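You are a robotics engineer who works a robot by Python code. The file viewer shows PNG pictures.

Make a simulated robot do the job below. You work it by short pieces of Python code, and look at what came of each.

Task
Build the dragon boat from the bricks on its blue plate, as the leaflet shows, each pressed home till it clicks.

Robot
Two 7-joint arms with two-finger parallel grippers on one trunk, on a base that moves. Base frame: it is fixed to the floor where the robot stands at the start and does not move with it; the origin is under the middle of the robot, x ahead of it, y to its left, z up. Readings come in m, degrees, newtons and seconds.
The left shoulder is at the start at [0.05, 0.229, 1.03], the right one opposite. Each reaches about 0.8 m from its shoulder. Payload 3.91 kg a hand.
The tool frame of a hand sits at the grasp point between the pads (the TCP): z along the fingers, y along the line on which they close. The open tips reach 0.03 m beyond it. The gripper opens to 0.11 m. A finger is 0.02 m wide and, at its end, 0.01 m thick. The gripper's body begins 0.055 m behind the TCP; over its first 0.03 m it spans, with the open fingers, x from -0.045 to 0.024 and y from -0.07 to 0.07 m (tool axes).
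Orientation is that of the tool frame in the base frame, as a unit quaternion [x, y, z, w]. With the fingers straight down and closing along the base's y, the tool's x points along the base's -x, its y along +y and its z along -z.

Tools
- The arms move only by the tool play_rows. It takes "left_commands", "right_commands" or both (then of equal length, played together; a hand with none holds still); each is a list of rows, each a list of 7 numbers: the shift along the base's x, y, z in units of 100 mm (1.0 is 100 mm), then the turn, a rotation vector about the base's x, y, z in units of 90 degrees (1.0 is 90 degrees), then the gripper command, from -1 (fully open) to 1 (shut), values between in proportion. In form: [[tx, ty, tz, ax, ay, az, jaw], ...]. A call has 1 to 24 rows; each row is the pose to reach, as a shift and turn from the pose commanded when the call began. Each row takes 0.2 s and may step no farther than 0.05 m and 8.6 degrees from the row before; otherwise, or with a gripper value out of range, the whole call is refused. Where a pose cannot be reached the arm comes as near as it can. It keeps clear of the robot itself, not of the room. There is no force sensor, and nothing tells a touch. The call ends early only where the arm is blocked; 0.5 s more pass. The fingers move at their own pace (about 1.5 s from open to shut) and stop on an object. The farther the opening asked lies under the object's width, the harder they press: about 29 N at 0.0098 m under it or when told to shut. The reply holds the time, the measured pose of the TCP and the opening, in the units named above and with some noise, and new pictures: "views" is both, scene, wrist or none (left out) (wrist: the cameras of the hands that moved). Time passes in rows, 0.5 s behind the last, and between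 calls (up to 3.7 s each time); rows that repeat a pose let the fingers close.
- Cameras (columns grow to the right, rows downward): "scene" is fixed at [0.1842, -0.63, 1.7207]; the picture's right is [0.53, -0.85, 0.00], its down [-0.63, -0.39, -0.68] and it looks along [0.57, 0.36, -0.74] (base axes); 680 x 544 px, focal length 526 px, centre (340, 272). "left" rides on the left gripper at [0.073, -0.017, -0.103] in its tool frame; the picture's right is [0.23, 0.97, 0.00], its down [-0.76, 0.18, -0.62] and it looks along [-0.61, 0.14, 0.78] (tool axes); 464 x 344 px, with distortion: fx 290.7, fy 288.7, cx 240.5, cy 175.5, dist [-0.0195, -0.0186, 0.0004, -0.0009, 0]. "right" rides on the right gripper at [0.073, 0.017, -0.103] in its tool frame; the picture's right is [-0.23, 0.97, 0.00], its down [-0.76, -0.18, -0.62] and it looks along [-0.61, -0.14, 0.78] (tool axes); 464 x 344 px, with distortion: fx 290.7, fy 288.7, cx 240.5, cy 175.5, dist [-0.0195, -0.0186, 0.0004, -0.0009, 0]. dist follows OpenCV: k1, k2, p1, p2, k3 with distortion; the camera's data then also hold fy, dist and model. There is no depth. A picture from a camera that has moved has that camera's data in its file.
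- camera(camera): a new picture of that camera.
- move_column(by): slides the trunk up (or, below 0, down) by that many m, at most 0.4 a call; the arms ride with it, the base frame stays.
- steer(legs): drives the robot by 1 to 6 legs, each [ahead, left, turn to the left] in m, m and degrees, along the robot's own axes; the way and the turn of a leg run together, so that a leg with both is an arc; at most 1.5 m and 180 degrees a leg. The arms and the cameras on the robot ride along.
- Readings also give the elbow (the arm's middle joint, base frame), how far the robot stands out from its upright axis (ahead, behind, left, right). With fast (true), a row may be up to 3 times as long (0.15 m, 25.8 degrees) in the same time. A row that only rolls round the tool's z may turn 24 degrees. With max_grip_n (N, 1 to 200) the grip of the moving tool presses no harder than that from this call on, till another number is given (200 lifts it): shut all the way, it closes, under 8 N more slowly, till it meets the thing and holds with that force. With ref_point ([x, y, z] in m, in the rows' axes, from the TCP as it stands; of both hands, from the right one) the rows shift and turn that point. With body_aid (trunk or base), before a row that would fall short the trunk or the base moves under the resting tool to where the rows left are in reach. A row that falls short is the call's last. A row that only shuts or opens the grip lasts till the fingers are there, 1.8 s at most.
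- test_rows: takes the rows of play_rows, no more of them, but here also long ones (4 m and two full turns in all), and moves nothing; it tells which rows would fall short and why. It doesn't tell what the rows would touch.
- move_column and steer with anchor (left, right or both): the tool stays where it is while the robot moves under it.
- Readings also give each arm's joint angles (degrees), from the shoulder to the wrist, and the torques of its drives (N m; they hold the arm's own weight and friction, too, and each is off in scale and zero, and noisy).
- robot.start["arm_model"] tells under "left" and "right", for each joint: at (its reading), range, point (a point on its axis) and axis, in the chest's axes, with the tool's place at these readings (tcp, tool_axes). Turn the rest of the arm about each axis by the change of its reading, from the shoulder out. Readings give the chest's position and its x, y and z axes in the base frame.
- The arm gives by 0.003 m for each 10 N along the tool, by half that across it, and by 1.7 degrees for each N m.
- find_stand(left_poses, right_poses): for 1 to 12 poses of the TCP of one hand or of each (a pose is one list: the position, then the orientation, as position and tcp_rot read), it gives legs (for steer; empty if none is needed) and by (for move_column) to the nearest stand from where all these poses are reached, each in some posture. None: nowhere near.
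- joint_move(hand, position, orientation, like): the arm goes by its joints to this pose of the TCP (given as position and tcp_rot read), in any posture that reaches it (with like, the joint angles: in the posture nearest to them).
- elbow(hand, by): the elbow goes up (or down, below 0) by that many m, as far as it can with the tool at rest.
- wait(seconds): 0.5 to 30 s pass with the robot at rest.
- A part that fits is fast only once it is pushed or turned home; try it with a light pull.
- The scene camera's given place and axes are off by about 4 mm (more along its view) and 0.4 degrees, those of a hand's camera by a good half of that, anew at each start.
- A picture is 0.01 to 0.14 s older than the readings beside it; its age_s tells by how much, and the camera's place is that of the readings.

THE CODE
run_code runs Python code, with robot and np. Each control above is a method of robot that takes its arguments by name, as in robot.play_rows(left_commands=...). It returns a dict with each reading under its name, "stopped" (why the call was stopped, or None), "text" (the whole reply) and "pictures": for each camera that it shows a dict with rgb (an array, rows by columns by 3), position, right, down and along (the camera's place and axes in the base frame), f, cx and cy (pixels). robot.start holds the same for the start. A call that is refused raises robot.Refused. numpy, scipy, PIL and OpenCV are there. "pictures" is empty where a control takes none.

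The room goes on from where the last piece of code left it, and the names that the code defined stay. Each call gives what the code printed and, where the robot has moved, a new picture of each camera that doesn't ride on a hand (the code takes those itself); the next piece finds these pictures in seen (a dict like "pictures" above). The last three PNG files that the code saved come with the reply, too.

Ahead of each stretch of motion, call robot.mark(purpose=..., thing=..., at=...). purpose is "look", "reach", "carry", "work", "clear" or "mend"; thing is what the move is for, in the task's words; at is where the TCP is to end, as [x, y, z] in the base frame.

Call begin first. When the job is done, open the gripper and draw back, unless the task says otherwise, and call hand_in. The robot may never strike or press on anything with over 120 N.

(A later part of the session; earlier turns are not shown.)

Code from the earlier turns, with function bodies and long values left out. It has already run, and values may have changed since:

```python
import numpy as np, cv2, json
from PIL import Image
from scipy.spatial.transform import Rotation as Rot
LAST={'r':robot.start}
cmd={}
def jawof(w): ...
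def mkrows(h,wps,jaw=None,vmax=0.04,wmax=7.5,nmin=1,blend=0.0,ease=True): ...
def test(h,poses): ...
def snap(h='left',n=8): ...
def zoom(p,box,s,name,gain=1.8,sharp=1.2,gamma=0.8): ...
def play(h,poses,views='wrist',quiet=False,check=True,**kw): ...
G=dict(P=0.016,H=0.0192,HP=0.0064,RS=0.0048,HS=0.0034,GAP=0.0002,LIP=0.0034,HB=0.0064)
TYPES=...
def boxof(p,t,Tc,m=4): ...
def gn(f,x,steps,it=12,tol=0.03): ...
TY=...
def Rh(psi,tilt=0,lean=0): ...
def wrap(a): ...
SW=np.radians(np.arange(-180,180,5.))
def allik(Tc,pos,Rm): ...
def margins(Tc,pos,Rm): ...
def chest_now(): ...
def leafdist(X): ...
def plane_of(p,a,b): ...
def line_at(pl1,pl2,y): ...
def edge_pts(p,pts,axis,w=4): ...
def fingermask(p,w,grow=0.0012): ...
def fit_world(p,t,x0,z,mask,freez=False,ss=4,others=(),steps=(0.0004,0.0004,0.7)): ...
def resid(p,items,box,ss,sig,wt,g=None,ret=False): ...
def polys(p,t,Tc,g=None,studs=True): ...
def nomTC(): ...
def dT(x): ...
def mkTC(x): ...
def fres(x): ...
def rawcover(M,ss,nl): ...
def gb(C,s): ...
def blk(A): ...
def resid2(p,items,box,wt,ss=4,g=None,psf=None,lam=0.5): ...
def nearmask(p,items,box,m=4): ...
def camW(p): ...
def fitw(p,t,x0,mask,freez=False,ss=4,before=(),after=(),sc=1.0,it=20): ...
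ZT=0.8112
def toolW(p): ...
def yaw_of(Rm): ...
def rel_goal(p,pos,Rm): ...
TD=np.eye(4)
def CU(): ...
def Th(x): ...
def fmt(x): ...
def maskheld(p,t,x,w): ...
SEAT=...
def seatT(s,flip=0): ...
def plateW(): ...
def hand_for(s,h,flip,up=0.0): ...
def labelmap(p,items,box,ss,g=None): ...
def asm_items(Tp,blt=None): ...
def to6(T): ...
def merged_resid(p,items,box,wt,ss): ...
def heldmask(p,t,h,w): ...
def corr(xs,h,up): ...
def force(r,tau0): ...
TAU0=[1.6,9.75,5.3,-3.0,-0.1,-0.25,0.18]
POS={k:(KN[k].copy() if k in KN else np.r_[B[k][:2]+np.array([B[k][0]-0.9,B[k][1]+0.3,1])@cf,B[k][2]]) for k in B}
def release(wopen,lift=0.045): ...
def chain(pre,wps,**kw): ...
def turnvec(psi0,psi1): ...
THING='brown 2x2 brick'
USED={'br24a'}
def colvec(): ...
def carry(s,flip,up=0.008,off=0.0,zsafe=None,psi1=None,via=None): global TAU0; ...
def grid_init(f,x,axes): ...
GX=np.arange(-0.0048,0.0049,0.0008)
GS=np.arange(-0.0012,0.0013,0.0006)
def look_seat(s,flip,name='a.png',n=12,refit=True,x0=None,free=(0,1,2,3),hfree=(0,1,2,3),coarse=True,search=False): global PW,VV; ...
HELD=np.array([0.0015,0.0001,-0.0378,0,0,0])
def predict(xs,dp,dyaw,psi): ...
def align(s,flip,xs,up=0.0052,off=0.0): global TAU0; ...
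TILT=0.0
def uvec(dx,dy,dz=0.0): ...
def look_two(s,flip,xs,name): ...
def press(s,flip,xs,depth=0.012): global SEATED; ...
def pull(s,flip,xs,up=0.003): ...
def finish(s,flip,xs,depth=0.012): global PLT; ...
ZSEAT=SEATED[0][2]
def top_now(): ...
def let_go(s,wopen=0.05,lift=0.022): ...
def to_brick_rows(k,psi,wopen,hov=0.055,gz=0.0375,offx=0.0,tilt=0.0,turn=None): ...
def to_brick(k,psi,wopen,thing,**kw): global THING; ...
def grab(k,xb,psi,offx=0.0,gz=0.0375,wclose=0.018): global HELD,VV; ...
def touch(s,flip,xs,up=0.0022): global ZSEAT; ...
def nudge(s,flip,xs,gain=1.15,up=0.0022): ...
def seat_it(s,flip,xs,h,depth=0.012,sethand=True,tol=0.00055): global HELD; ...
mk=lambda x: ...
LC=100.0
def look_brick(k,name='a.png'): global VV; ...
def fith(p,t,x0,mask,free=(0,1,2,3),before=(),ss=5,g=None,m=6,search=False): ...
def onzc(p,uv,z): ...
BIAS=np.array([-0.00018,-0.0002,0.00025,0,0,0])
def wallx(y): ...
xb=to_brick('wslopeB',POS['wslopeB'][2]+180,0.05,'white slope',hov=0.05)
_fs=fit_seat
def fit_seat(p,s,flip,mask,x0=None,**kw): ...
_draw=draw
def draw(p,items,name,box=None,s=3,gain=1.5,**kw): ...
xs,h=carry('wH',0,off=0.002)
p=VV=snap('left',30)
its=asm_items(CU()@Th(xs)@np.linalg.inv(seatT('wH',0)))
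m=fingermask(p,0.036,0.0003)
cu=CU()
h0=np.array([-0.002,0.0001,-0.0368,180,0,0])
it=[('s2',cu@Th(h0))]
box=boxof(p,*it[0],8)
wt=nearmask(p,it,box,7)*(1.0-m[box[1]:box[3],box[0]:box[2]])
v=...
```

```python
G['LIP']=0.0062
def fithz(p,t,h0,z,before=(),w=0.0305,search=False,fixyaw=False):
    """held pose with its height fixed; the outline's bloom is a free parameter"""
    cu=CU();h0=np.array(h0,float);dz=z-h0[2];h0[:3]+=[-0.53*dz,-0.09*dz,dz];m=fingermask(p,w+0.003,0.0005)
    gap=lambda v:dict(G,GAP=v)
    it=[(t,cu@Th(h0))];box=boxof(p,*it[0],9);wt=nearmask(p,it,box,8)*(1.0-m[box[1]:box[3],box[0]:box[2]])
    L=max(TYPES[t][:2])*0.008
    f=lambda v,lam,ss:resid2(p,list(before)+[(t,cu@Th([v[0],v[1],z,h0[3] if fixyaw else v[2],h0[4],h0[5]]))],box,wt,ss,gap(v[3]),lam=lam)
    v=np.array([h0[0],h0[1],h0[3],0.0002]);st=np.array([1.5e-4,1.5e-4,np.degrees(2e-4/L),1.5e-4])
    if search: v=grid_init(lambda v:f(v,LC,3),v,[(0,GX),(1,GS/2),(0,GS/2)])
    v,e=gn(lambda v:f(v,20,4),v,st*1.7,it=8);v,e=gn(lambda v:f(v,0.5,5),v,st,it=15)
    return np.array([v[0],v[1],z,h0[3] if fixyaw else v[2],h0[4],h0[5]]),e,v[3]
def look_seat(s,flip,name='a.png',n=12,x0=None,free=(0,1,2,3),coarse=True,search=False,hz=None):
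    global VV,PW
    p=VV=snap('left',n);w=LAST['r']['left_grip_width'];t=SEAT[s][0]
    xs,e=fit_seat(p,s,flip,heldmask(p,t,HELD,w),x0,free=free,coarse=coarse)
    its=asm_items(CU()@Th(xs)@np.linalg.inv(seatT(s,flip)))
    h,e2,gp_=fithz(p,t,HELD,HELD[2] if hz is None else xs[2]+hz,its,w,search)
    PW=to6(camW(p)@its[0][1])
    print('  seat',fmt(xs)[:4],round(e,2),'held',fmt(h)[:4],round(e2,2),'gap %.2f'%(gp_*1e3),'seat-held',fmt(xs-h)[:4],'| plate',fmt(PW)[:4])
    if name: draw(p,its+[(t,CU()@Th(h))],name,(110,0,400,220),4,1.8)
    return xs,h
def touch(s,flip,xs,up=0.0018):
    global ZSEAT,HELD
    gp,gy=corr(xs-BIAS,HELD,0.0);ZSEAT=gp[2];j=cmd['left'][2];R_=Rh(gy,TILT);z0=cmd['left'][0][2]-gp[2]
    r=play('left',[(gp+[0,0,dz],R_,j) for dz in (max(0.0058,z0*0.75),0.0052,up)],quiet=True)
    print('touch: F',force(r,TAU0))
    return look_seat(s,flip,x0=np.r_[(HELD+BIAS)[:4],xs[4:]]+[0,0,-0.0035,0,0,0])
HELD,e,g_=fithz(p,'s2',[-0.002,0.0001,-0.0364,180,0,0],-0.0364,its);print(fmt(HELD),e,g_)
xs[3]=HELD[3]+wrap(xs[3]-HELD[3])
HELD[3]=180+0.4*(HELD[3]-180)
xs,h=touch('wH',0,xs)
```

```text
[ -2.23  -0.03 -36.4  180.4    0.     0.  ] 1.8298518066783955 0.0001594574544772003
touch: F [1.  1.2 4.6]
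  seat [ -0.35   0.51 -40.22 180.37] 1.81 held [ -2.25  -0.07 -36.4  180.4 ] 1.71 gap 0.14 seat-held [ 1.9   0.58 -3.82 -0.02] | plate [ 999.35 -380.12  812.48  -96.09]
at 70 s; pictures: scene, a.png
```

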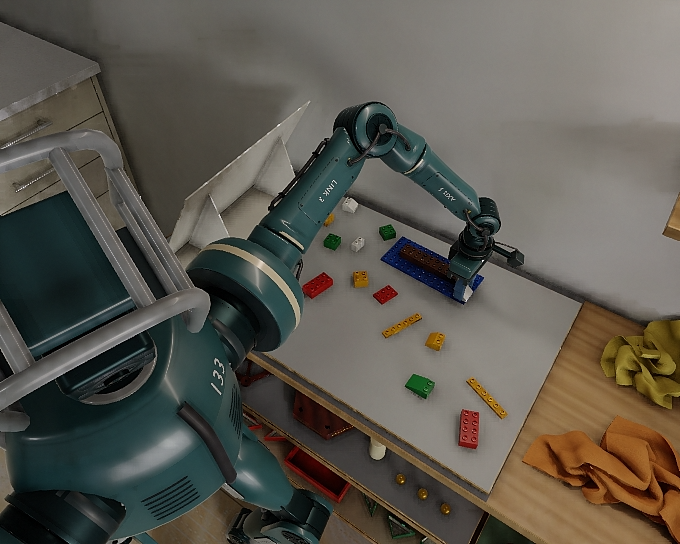

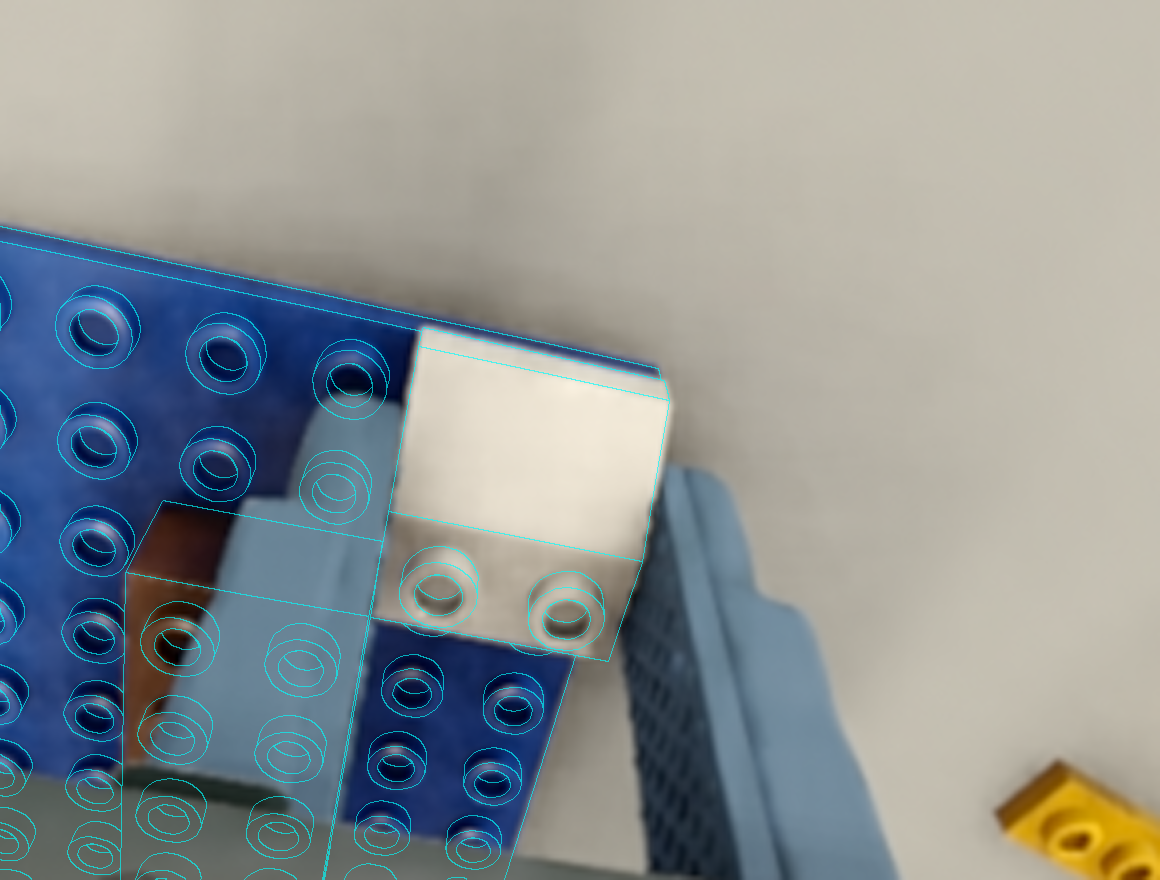

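```python
LOG=[]
def nudge(s,flip,xs,gain=1.05,up=0.002):
    d=xs-BIAS-HELD;gp=cmd['left'][0]+uvec(gain*d[0],gain*d[1]);gp[2]=ZSEAT;R_=Rh(yaw_of(cmd['left'][1])+(d[3] if abs(d[3])>0.5 else 0),TILT);j=cmd['left'][2]
    r=play('left',[(gp+[0,0,dz],R_,j) for dz in (0.0042,0.0038,up)],quiet=True)
    print('nudge',np.round(gain*d[:2]*1e3,2),'F',force(r,TAU0))
    return look_seat(s,flip,x0=np.r_[(HELD+BIAS)[:4],xs[4:]]+[0,0,-0.0035,0,0,0])
HELD[:2]=h[:2]
xs,h=nudge('wH',0,xs)
```

```text
nudge [2.18 0.82] F [-2.4  0.3  3.3]
  seat [ -2.75  -0.91 -39.88 180.4 ] 1.94 held [ -2.3   -0.06 -36.4  180.36] 2.04 gap 0.19 seat-held [-0.45 -0.85 -3.48  0.04] | plate [ 999.89 -380.51  812.53  -96.09]
at 71 s; pictures: scene, a.png
```

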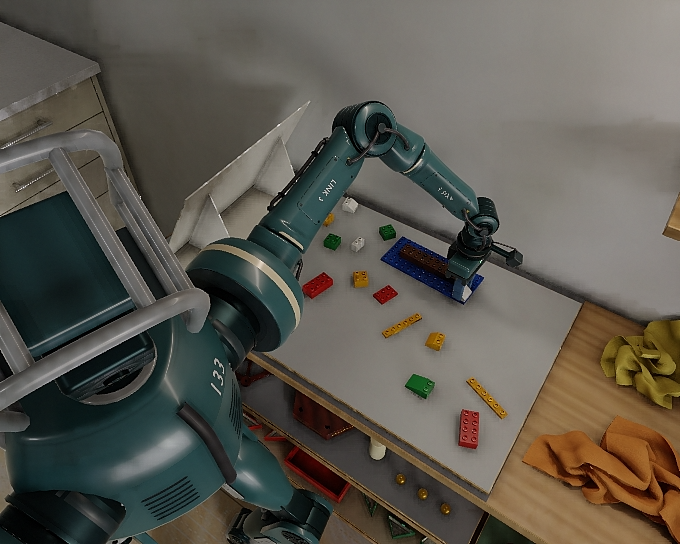

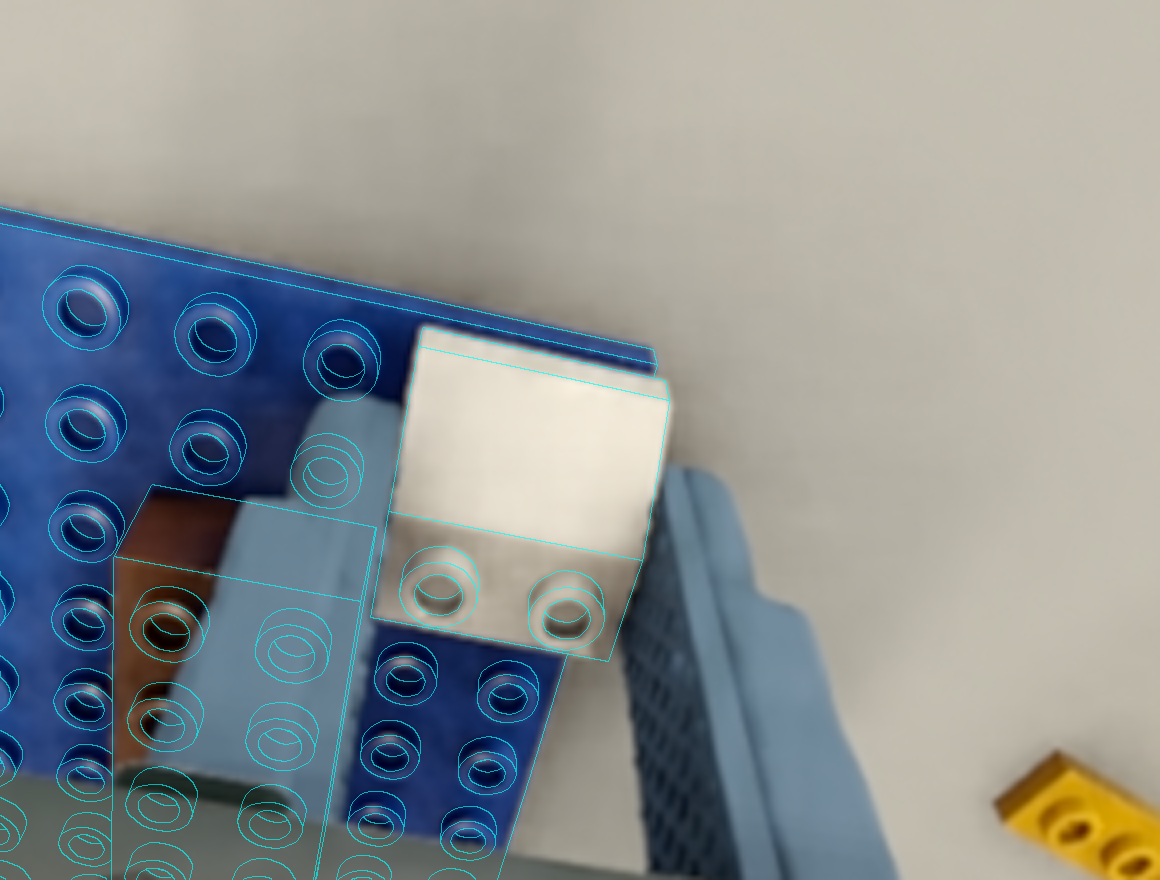

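```python
def slide(s,flip,xs,gain=1.3,up=0.0015):
    d=xs-BIAS-HELD;gp=cmd['left'][0]+uvec(gain*d[0],gain*d[1]);gp[2]=ZSEAT;j=cmd['left'][2]
    r=play('left',[(gp+[0,0,dz],cmd['left'][1],j) for dz in (0.0024,up)],quiet=True)
    print('slide',np.round(gain*d[:2]*1e3,2),'F',force(r,TAU0))
    return look_seat(s,flip,x0=np.r_[(HELD+BIAS)[:4],xs[4:]]+[0,0,-0.0035,0,0,0])
def settle(s,flip,xs,h,depth=0.011,tol=0.00055):
    for i in range(4):
        d=xs-BIAS-HELD;n=np.hypot(d[0],d[1])
        if np.abs((h-HELD)[:3]).max()>0.001 or n>0.0032: print('CHECK');return xs,h,False
        if n<tol: break
        if i==3: print('NOT ALIGNED');return xs,h,False
        xs,h=(slide if n<0.0013 else nudge)(s,flip,xs)
    return finish(s,flip,xs,depth)
xs,h,ok=settle('wH',0,xs,h)
```

```text
slide [-0.41 -0.83] F [-2.8  0.9  5.3]
  seat [ -2.74  -0.19 -38.83 180.3 ] 1.94 held [ -2.26  -0.02 -36.4  180.48] 1.9 gap 0.18 seat-held [-0.48 -0.17 -2.43 -0.18] | plate [ 999.79 -381.41  812.32  -96.08]
pressed: F [-1.8  0.  18.1] meas-cmd [-1.1 -0.7 10.5]
  seat [ -2.54  -0.14 -35.86 180.25] 1.9 held [ -2.27  -0.02 -36.4  180.29] 1.86 gap 0.14 seat-held [-0.27 -0.11  0.54 -0.04] | plate [ 999.47 -379.85  812.59  -96.05]
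pulled: F [-1.1 -0.7 -1.9] meas-cmd [0.1 2.5 0.3]
  seat [ -2.48  -0.16 -35.95 180.2 ] 1.84 held [ -2.25  -0.02 -36.4  180.38] 1.85 gap 0.14 seat-held [-0.22 -0.14  0.45 -0.18] | plate [1000.81 -378.22  815.08  -96.27]
HOLDS plate rose mm 2.5
at 73 s; pictures: scene, a.png, b.png, c.png
```

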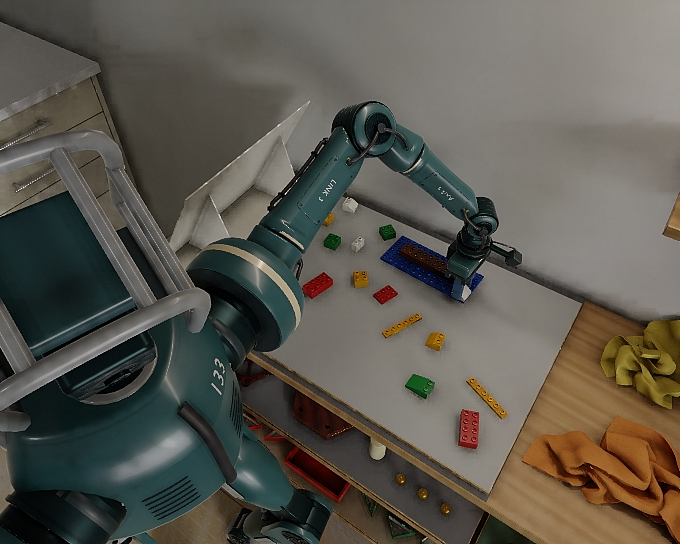

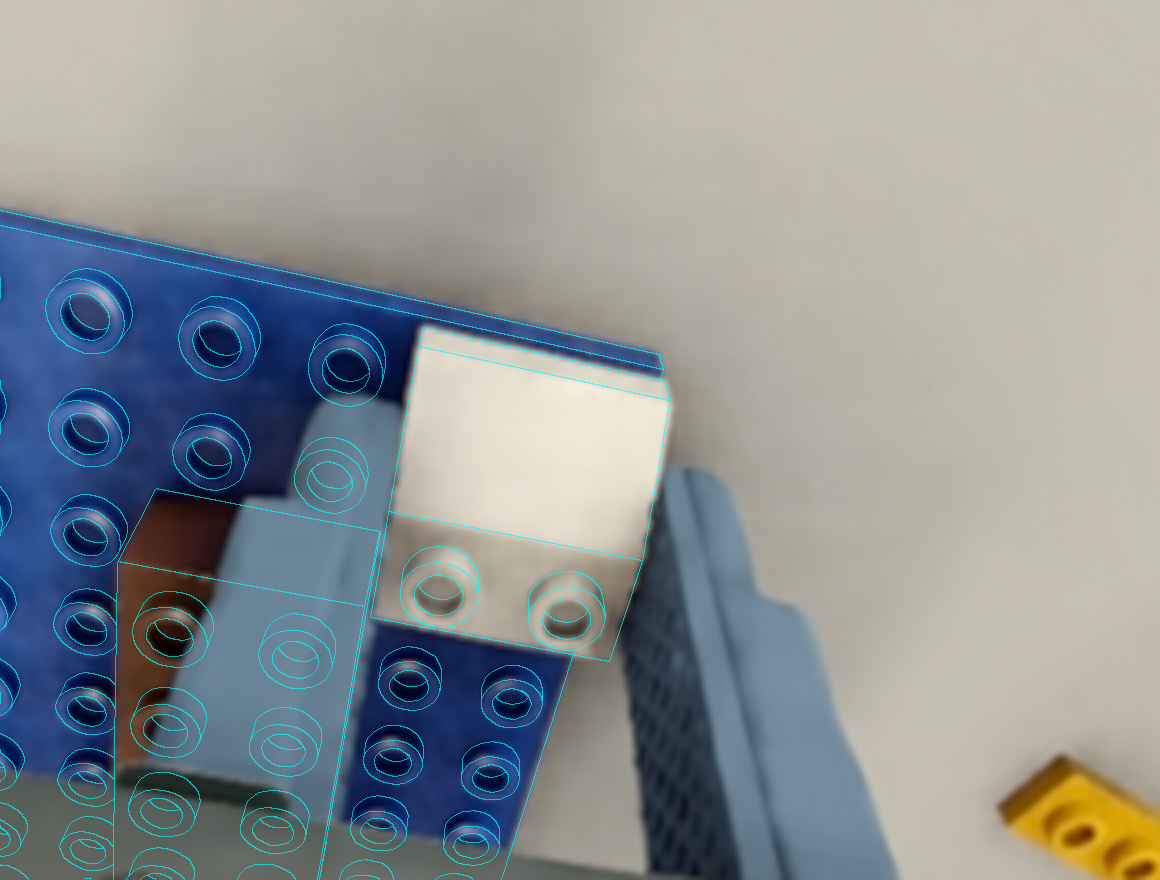

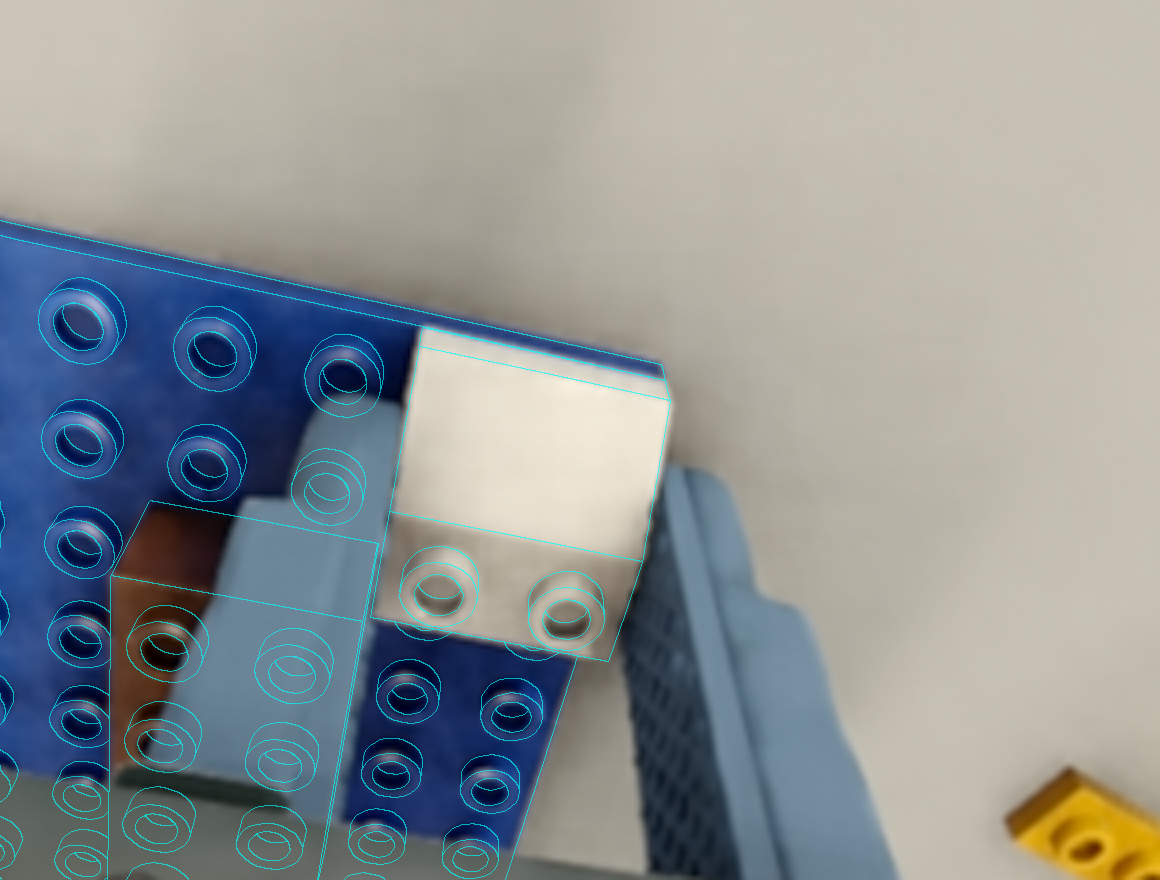

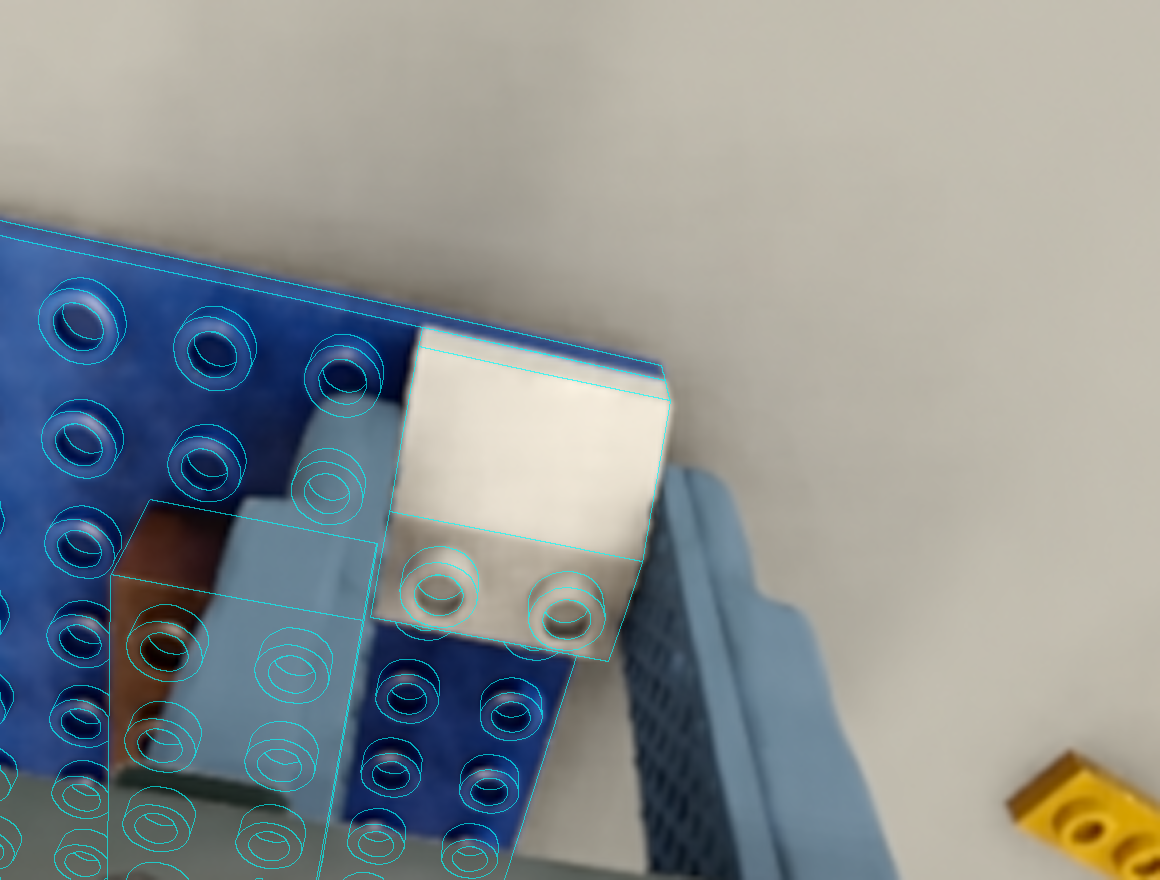

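```python
PLT=np.array([1.0000,-0.3797,-96.15,0.8125])
def settilt(t):
    global TILT,TD
    TILT=t;TD=np.eye(4);TD[:3,:3]=Rh(0,t)
HP2=np.array([[x,y,z] for x in(-.046,.025) for y in(-.059,.059) for z in(-0.055,-0.085)]+[[x,y,-0.12] for x in(-.058,.03) for y in(-.05,.05)]+[[x,y,z] for x in (0.06,0.105) for y in(-0.04,0.005) for z in (-0.085,-0.13)]+[[0.055*np.cos(a),0.055*np.sin(a),z] for a in np.linspace(0,6.28,13) for z in(-0.135,-0.19,-0.23)])
def clear(ps):
    o=[]
    for p,R_,j in ps:
        w=0.11*(1-j)/2;X=np.vstack([HP2,[[x,s*(w/2+t),z] for x in(-.011,.011) for s in(-1,1) for t,z in((0.01,0.03),(0.02,-0.05))]])@R_.T+p
        o.append(((wallx(X[:,1])-X[:,0]).min(),leafdist(X),X[:,2].min()-ZT))
    return 'wall %.3f leaflet %.3f table %.4f'%tuple(np.min(o,0))
def to_brick_rows(k,psi,wopen,hov=0.055,gz=0.0375,offx=0.0,tilt=0.0,turn=None,via=None):
    c0=cmd['left'][0];p0=yaw_of(cmd['left'][1]);d=wrap(psi-p0) if turn is None else turn
    ph=np.r_[POS[k][:2]+offx*np.array([np.cos(np.radians(psi)),np.sin(np.radians(psi))]),ZT+gz+hov];zs=max(top_now()+0.045,ph[2],c0[2]+0.01)
    m=c0[:2]*0.4+ph[:2]*0.6 if via is None else np.array(via)
    wps=[(np.r_[c0[:2],zs],cmd['left'][1]),(np.r_[m,zs],Rh(p0+0.65*d,TILT*0.2+0.8*tilt)),(ph,Rh(p0+d,tilt))]
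    return mkrows('left',wps,blend=0.8,jaw=jawof(wopen)),ph-[0,0,hov]
POS['wslopeA']=np.array([1.0895,-0.1065,-78.5])
keep=cmd['left'];cmd['left']=[keep[0],keep[1],keep[2]]
ps,end=to_brick_rows('wslopeA',11.5,0.05,hov=0.05,gz=0.033,offx=-0.009,tilt=-16,via=(1.0,-0.24))
ps2=ps+chain(ps,[(end,ps[-1][1])]);print(len(ps),clear(ps2),clear(ps2[-1:]));print(test('left',ps2))
mg,Q,E=margins(chest_now(),end,ps[-1][1])
for i in range(20,48,2): print(np.degrees(SW[i]).round(),mg[1,1,i].round(),np.round(Q[1,1,i]),np.round(E[i],2))
```

```text
13 wall 0.012 leaflet 0.101 table 0.0011 wall 0.012 leaflet 0.104 table 0.0011
every row is in reach
-80.0 -50.0 [  93.  137. -106.   76.  -99.   63. -141.] [ 0.76 -0.02  1.1 ]
-70.0 -50.0 [  85.  136. -109.   76.  -92.   57. -140.] [ 0.76 -0.02  1.13]
-60.0 -50.0 [  77.  134. -111.   76.  -84.   51. -140.] [ 0.77 -0.04  1.16]
-50.0 16.0 [  69.  131. -113.   76.  -75.   44. -142.] [ 0.78 -0.05  1.18]
-40.0 18.0 [  60.  129. -114.   76.  -64.   39. -145.] [ 0.79 -0.07  1.2 ]
-30.0 21.0 [  51.  126. -115.   76.  -52.   33. -151.] [ 0.8  -0.09  1.22]
-20.0 13.0 [  42.  124. -115.   76.  -37.   29. -159.] [ 0.81 -0.12  1.23]
-10.0 1.0 [  32.  121. -115.   76.  -18.   26. -171.] [ 0.82 -0.15  1.24]
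0.0 -2.0 [  21.  119. -113.   76.    2.   25.  174.] [ 0.82 -0.17  1.24]
10.0 12.0 [   9.  116. -110.   76.   23.   27.  160.] [ 0.83 -0.2   1.24]
20.0 23.0 [  -5.  115. -106.   76.   41.   30.  149.] [ 0.84 -0.23  1.23]
30.0 31.0 [ -19.  113. -101.   76.   55.   34.  141.] [ 0.84 -0.26  1.22]
40.0 31.0 [-35. 112. -95.  76.  67.  40. 136.] [ 0.85 -0.28  1.2 ]
50.0 15.0 [-51. 112. -88.  76.  77.  46. 133.] [ 0.85 -0.3   1.18]
at 73 s; pictures: scene
```

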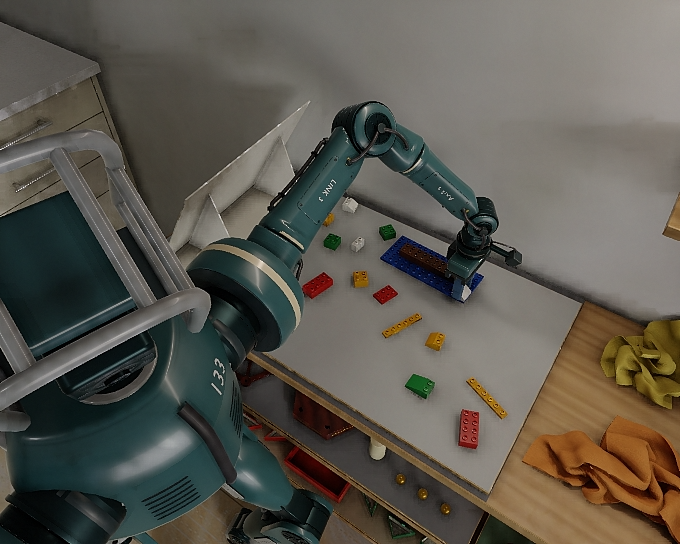

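```python
def to_brick(k,psi,wopen,thing,tilt=0.0,hov=0.055,offx=0.0,**kw):
    global THING
    ps,end=to_brick_rows(k,psi,wopen,tilt=tilt,hov=hov,offx=offx+hov*np.tan(np.radians(tilt)),**kw)
    end=end-hov*np.tan(np.radians(tilt))*np.array([np.cos(np.radians(psi)),np.sin(np.radians(psi)),0])
    ps2=ps+chain(ps,[(end,ps[-1][1])]);t=test('left',ps2);print(clear(ps2))
    if 'every row' not in t: raise RuntimeError(t)
    THING=thing;robot.mark(purpose='reach',thing=THING,at=end.tolist())
    play('left',ps);settilt(tilt);return look_brick(k)
let_go('wH',0.05)
xb=to_brick('wslopeA',11.5,0.05,'white slope',tilt=-16,hov=0.05,gz=0.033,offx=-0.009,via=(0.99,-0.24))
```

```text
wall 0.012 leaflet 0.104 table 0.0011
t 77.5 stopped None | [1.0657, -0.1107, 0.8942] [-0.098, 0.985, 0.014, 0.138] w 0.0507 q [49.1, 134.4, -106.8, 82.3, -58.1, 39.4, -146.8] elb [0.7709, -0.0712, 1.2465] base [0.3169, -0.2192, -86.0] chest [0.3164, -0.2153, 1.1177]
   meas-cmd mm [-0.9  0.5  0. ] deg [ 0.02  0.05 -0.13]
wslopeA [1083.97 -107.02  811.2   -81.55] 1.85 was [  1.0895  -0.1065 -78.5   ] cam-cmd [-0.8 -0.6 -1.9]
at 78 s; pictures: scene, a.png
```

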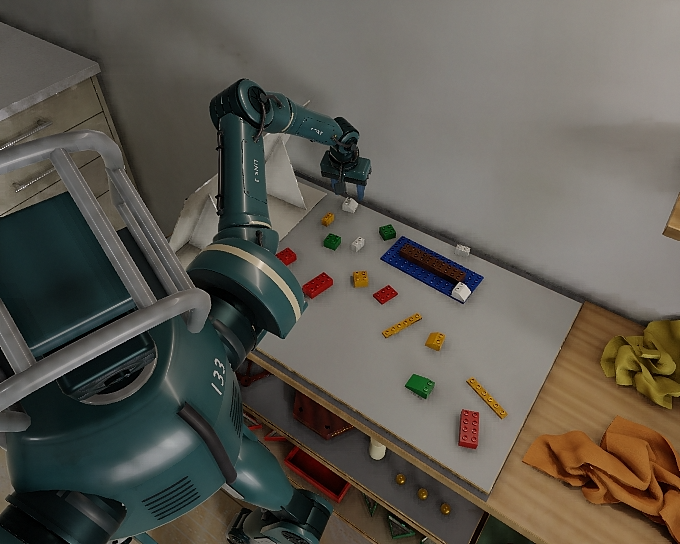

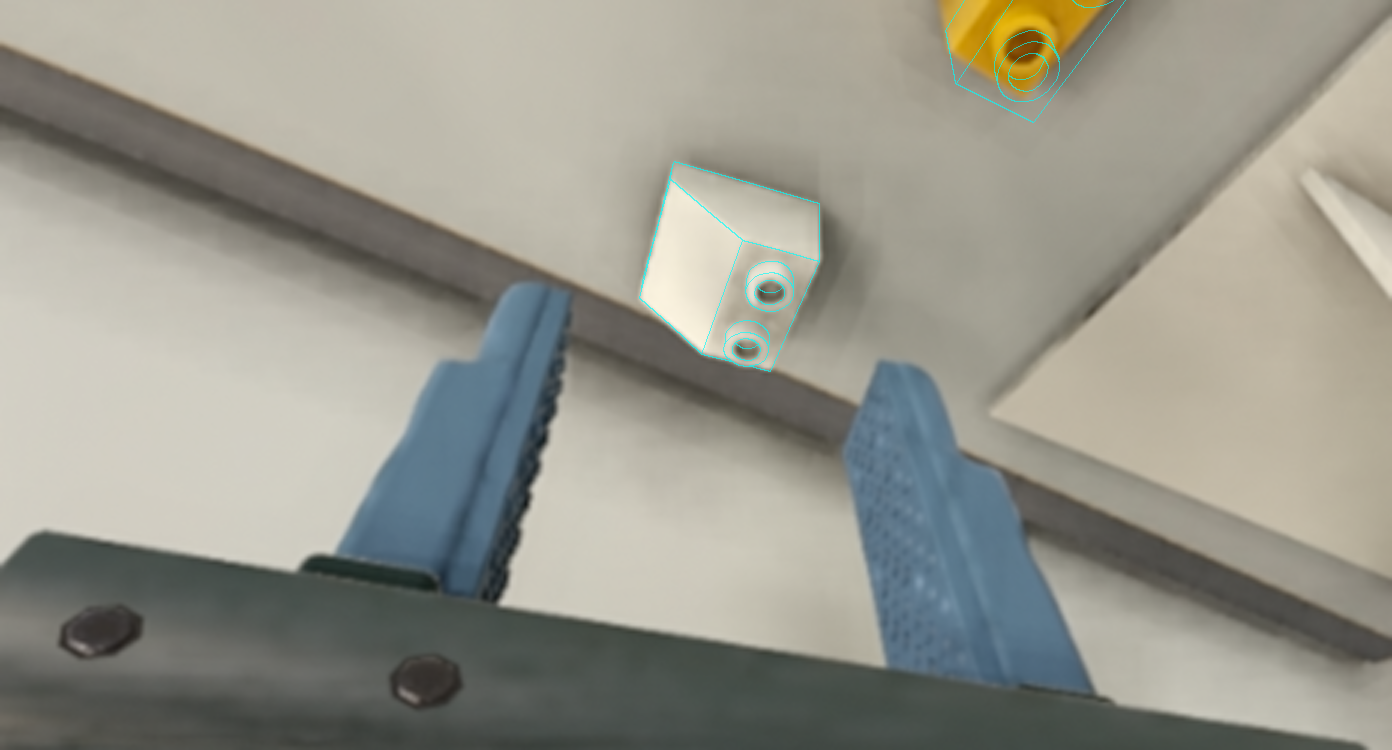

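```python
psi=xb[2]+90;ux=np.array([np.cos(np.radians(psi)),np.sin(np.radians(psi))])
gp,gy=rel_goal(VV,np.r_[xb[:2]-0.0085*ux,ZT+0.033],Rh(psi));gp[2]=0.8454;R_=Rh(gy,-16)
ps=mkrows('left',[(gp+[-0.004,0,0.022],R_),(gp,R_,None,0.018)],blend=0.5)+[(gp,R_,jawof(0.018))]
print(clear(ps));tau=LAST['r']['left_joint torques']
r=play('left',ps);print(force(r,tau))
p=VV=snap('left',12)
h,e=fith(p,'s2',[0.0085,0,-0.0334,-90,0,0],fingermask(p,0.034,0.0005),(0,1,3),search=True);print(fmt(h),e)
draw(p,[('s2',CU()@Th(h))],'a.png',(130,30,360,215),4,1.5);
```

```text
wall 0.019 leaflet 0.099 table 0.0023
t 79.2 stopped None | [1.0767, -0.1078, 0.8442] [-0.076, 0.988, 0.011, 0.136] w 0.031 q [56.0, 128.7, -114.8, 76.9, -58.3, 35.5, -150.7] elb [0.7909, -0.0779, 1.2125] base [0.3169, -0.2192, -86.0] chest [0.3164, -0.2154, 1.1177]
   meas-cmd mm [ 0.3 -0.2 -1.2] deg [0.01 0.33 0.23]
[-2.5 -0.5  2.8]
[ 10.34  -0.11 -33.4  -89.98   0.     0.  ] 2.4186339279955202
at 79 s; pictures: scene, a.png
```

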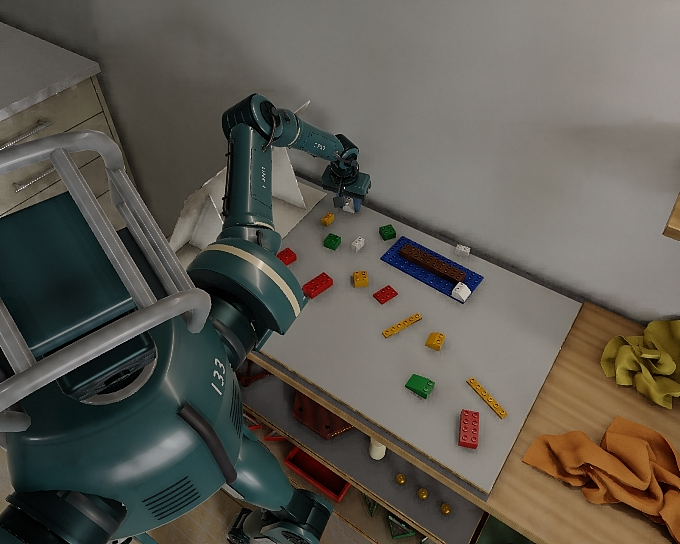

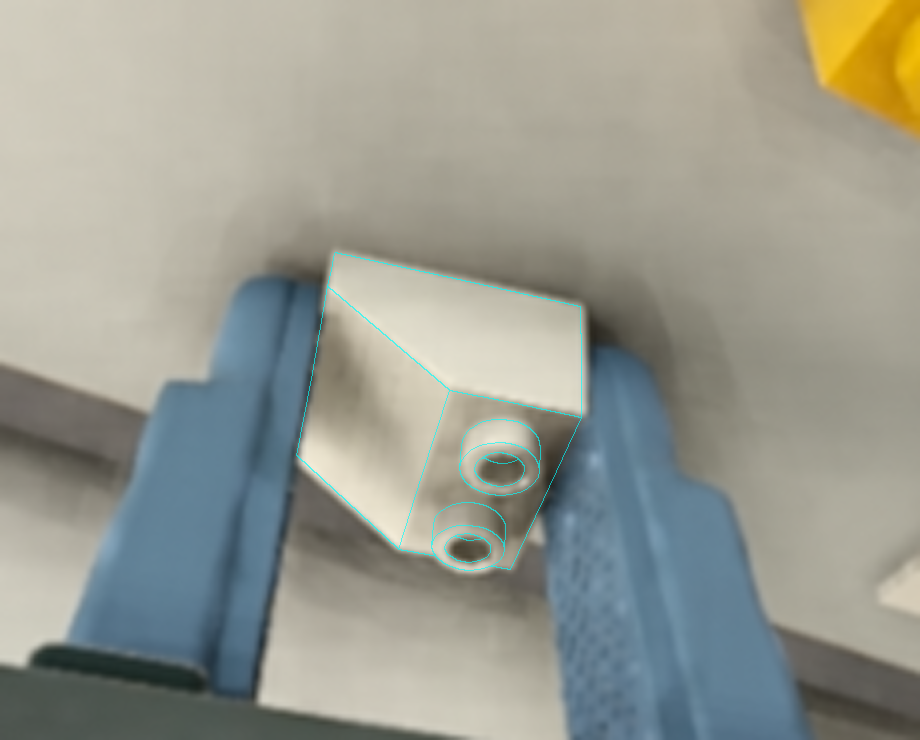

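```python
c0=cmd['left'][0].copy();R_=cmd['left'][1];psi=yaw_of(R_)
cur=c0[:2]+Rot.from_euler('z',psi,degrees=True).apply(h[:3])[:2];dst=np.array([1.042,-0.150]);c1=c0+np.r_[dst-cur,0.0003]
robot.mark(purpose='carry',thing='white slope',at=c1.tolist())
ps=mkrows('left',[(c0+[-0.004,-0.002,0.009],R_,None,0.015),(c1+[0.004,0.004,0.009],R_),(c1,R_,None,0.01)],blend=0.5)+[(c1,R_,jawof(0.05))]
print(clear(ps));play('left',ps,views=None)
POS['wslopeA']=np.r_[dst,psi+h[3]]
ph=np.r_[dst,ZT+0.0365+0.035];ps1=POS['wslopeA'][2]+180
ps=mkrows('left',[(c1+[-0.005,0,0.035],R_),(ph,Rh(ps1))],blend=0.8);print(clear(ps+[(ph-[0,0,0.035],Rh(ps1),0)]))
robot.mark(purpose='reach',thing='white slope',at=(ph-[0,0,0.035]).tolist())
play('left',ps);settilt(0);xb=look_brick('wslopeA')
```

```text
wall 0.021 leaflet 0.100 table 0.0026
t 80.7 stopped None | [1.0312, -0.1503, 0.8461] [-0.076, 0.988, 0.011, 0.137] w 0.0499 q [42.3, 130.6, -108.5, 93.1, -64.1, 26.9, -135.0] elb [0.7876, -0.0977, 1.2502] base [0.3169, -0.2192, -86.0] chest [0.3164, -0.2154, 1.1177]
   meas-cmd mm [-0.6  1.1  0.4] deg [0.02 0.21 0.23]
wall 0.028 leaflet 0.132 table 0.0065
t 84.2 stopped None | [1.0421, -0.1505, 0.8842] [0.757, -0.653, 0.002, 0.002] w 0.0499 q [33.4, 126.2, -104.6, 76.0, -28.1, 49.6, -75.7] elb [0.8045, -0.1323, 1.2553] base [0.3169, -0.2192, -86.0] chest [0.3164, -0.2153, 1.1177]
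   meas-cmd mm [ 0.1 -0.5  1.5] deg [-0.32 -0.02 -0.15]
wslopeA [1042.26 -150.95  811.2   -81.14] 1.59 was [  1.042  -0.15  -81.41 ] cam-cmd [ 0.2 -0.6 -1.5]
at 84 s; pictures: scene, a.png
```

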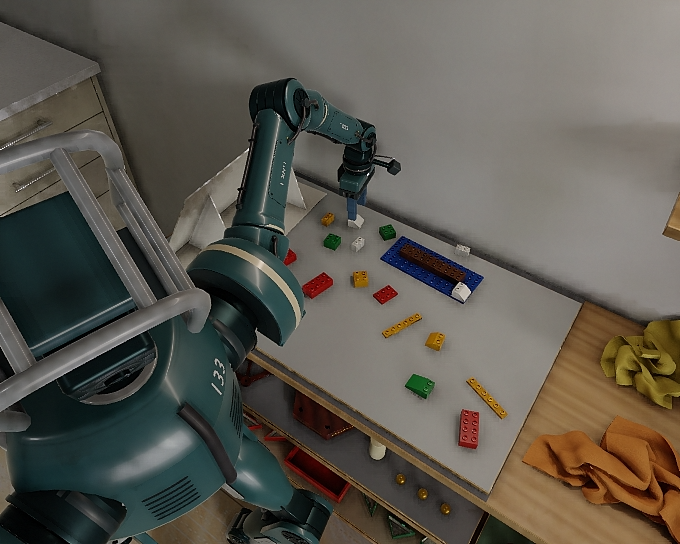

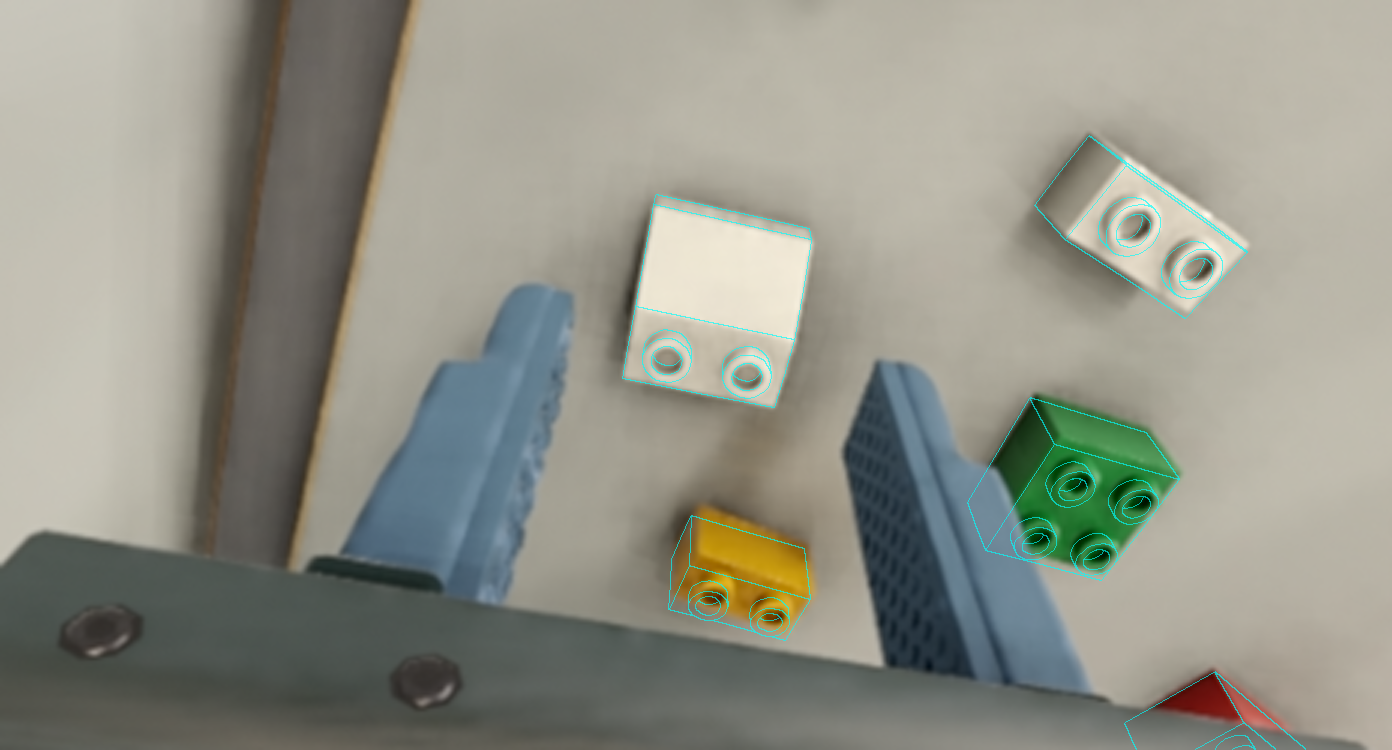

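```python
ZC=0.8122   # table height in commanded coordinates
def fithz(p,t,h0,z,before=(),w=0.0305,search=False,fixyaw=False):
    cu=CU();h0=np.array(h0,float);dz=z-h0[2];o=np.linalg.inv(cu)[:3,3];v=h0[:3]+[0,0,G[TYPES[t][2]]*0.7]-o;h0[:3]+=v/v[2]*dz;m=fingermask(p,w+0.003,0.0005)
    gap=lambda v:dict(G,GAP=v)
    it=[(t,cu@Th(h0))];box=boxof(p,*it[0],9);wt=nearmask(p,it,box,8)*(1.0-m[box[1]:box[3],box[0]:box[2]])
    L=max(TYPES[t][:2])*0.008
    f=lambda v,lam,ss:resid2(p,list(before)+[(t,cu@Th([v[0],v[1],z,v[2],h0[4],h0[5]]))],box,wt,ss,gap(v[3]),lam=lam)
    v=np.array([h0[0],h0[1],h0[3],0.0003]);st=np.array([1.5e-4,1.5e-4,np.degrees(2e-4/L),1.5e-4])
    if search: v=grid_init(lambda v:f(v,LC,3),v,[(0,GX),(1,GS/2),(0,GS/2)])
    v,e=gn(lambda v:f(v,20,4),v,st*1.7,it=8);v,e=gn(lambda v:f(v,0.5,5),v,st,it=15)
    return np.array([v[0],v[1],z,v[2],h0[4],h0[5]]),e,v[3]
PANEL=[]
def panel(name='p.png'):
    ims=PANEL[-6:];hh=max(i.shape[0] for i in ims);ww=max(i.shape[1] for i in ims)
    ims=[np.pad(i,((0,hh-i.shape[0]),(0,ww-i.shape[1]),(0,0))) for i in ims]
    if len(ims)%2 and len(ims)>1: ims.append(0*ims[0])
    Image.fromarray(np.vstack([np.hstack(ims[i:i+2]) for i in range(0,len(ims),2)])).save(name);PANEL.clear()
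def grab(k,xb,psi,offx=0.0,gz=0.0375,wclose=0.018):
    global HELD,VV
    ux=np.array([np.cos(np.radians(psi)),np.sin(np.radians(psi))]);pos=np.r_[xb[:2]+offx*ux,ZT+gz]
    gp,gy=rel_goal(VV,pos,Rh(psi));R_=Rh(gy,TILT);gp[2]=ZC+gz
    ps=mkrows('left',[(gp+np.r_[0.022*np.tan(np.radians(TILT))*ux,0.022],R_),(gp,R_,None,0.02)],blend=0.5)+[(gp,R_,jawof(wclose))]
    print(clear(ps));r=play('left',ps,quiet=True);USED.add(k)
    p=VV=snap('left',16);t=TY[k];w=r['left_grip_width']
    dy=wrap(xb[2]-psi);dy=(180*round(dy/180))%360 if t[0]=='s' else 0
    h,e,g_=fithz(p,t,[-offx+0.0005,0.0001,-gz,dy,0,0],-gz,w=w,search=True)
    print('w',w,'held',fmt(h)[:4],round(e,2),'gap %.2f'%(g_*1e3),'world z',round((camW(p)@CU()@Th(h))[2,3]*1e3,1));HELD=h
    PANEL.append(draw(p,[(t,CU()@Th(h))],None,(130,20,360,215) if t!='16' else (100,20,380,215),3,1.8))
    return h
def look_seat(s,flip,name=None,n=12,x0=None,free=(0,1,2,3),coarse=True,search=False,hz=None):
    global VV,PW
    p=VV=snap('left',n);w=LAST['r']['left_grip_width'];t=SEAT[s][0]
    xs,e=fit_seat(p,s,flip,heldmask(p,t,HELD,w),x0,free=free,coarse=coarse)
    its=asm_items(CU()@Th(xs)@np.linalg.inv(seatT(s,flip)))
    h,e2,gp_=fithz(p,t,HELD,HELD[2] if hz is None else xs[2]+hz,its,w,search)
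    PW=to6(camW(p)@its[0][1])
    print('  seat',fmt(xs)[:4],round(e,2),'held',fmt(h)[:4],round(e2,2),'gap %.2f'%(gp_*1e3),'seat-held',fmt(xs-h)[:4],'| plate',fmt(PW)[:4])
    PANEL.append(draw(p,its+[(t,CU()@Th(h))],None,(120,10,380,215) if t!='16' else (100,10,380,215),3,1.8))
    return xs,h
def carry(s,flip,up=0.008,off=0.0,turn=None,vias=None,dry=False):
    global TAU0
    pp,py=hand_for(s,HELD,flip,up);pp=pp+off*colvec()+[0,0,-0.0005];c0=cmd['left'][0];p0=yaw_of(cmd['left'][1])
    zs=max(top_now()+0.014-HELD[2],pp[2]+0.025);d=wrap(py-p0)
    if turn: d=d+360*round((turn-d)/360)
    wps=[(np.r_[c0[:2],c0[2]+0.035],cmd['left'][1],None,0.03)]
    vias=vias or [(c0[:2]*0.7+pp[:2]*0.3,0.25)]
    wps+=[(np.r_[v,zs],Rh(p0+f*d,TILT)) for v,f in vias]+[(np.r_[pp[:2],zs],Rh(p0+d,TILT)),(pp+[0,0,0.018],Rh(p0+d,TILT)),(pp,Rh(p0+d,TILT),None,0.016)]
    ps=mkrows('left',wps,blend=0.7);print(len(ps),clear(ps))
    if dry: print(test('left',ps));return
    robot.mark(purpose='carry',thing=THING,at=(pp-[0,0,up]).tolist())
    r=play('left',ps);TAU0=r['left_joint torques']
    return look_seat(s,flip)
grab('wslopeA',xb,xb[2]+180,offx=0.002,gz=0.0365)
VI=[((1.003,-0.185),0.25),((1.003,-0.25),0.72)]
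carry('wT',0,off=-0.001,turn=165,vias=VI,dry=True);panel()
```

```text
wall 0.029 leaflet 0.130 table 0.0075
w 0.0302 held [ -3.19  -0.17 -36.5  180.5 ] 1.77 gap 0.43 world z 811.7
26 wall 0.015 leaflet 0.131 table 0.0203
every row is in reach
at 86 s; pictures: scene, p.png
```

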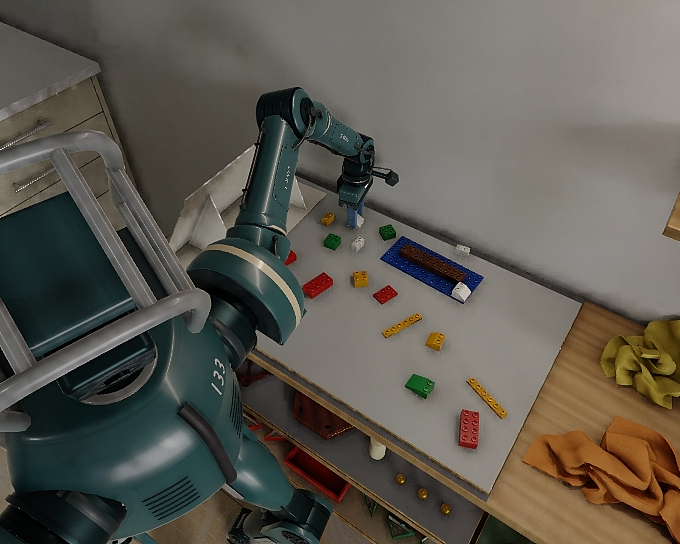

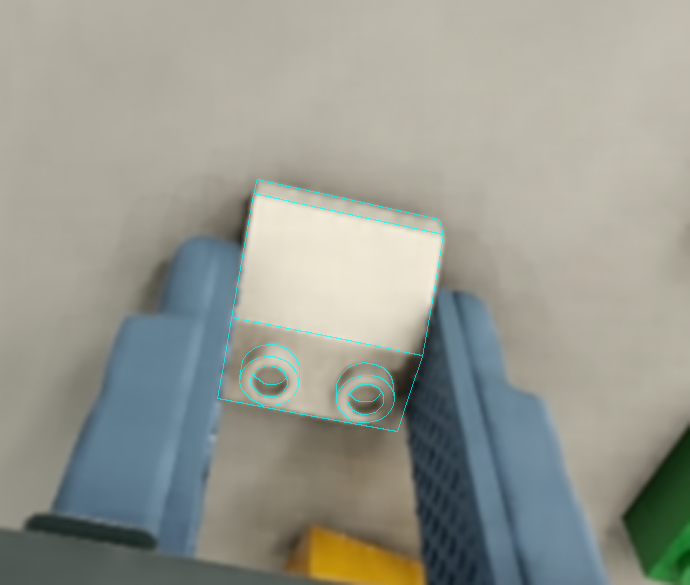

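```python
d_=list(mkrows.__defaults__);d_[2]=8.4;mkrows.__defaults__=tuple(d_)
HELD[3]=180.1
xs,h=carry('wT',0,off=-0.003,turn=165,vias=VI);panel()
```

```text
24 wall 0.015 leaflet 0.131 table 0.0203
t 91.0 stopped None | [1.0409, -0.2872, 0.8614] [0.745, 0.667, 0.002, 0.001] w 0.0302 q [-31.0, 125.0, -71.7, 78.5, 22.5, 44.3, 73.9] elb [0.8187, -0.3168, 1.2528] base [0.3169, -0.2192, -86.0] chest [0.3164, -0.2154, 1.1177]
   meas-cmd mm [-1.3  0.7 -0.1] deg [ 0.07 -0.25 -0.07]
  seat [ -1.61   0.33 -43.15 180.08] 2.66 held [ -3.16  -0.18 -36.5  180.64] 2.08 gap 0.39 seat-held [ 1.55  0.52 -6.65 -0.56] | plate [ 999.96 -375.83  813.21  -96.16]
at 91 s; pictures: scene, p.png
```

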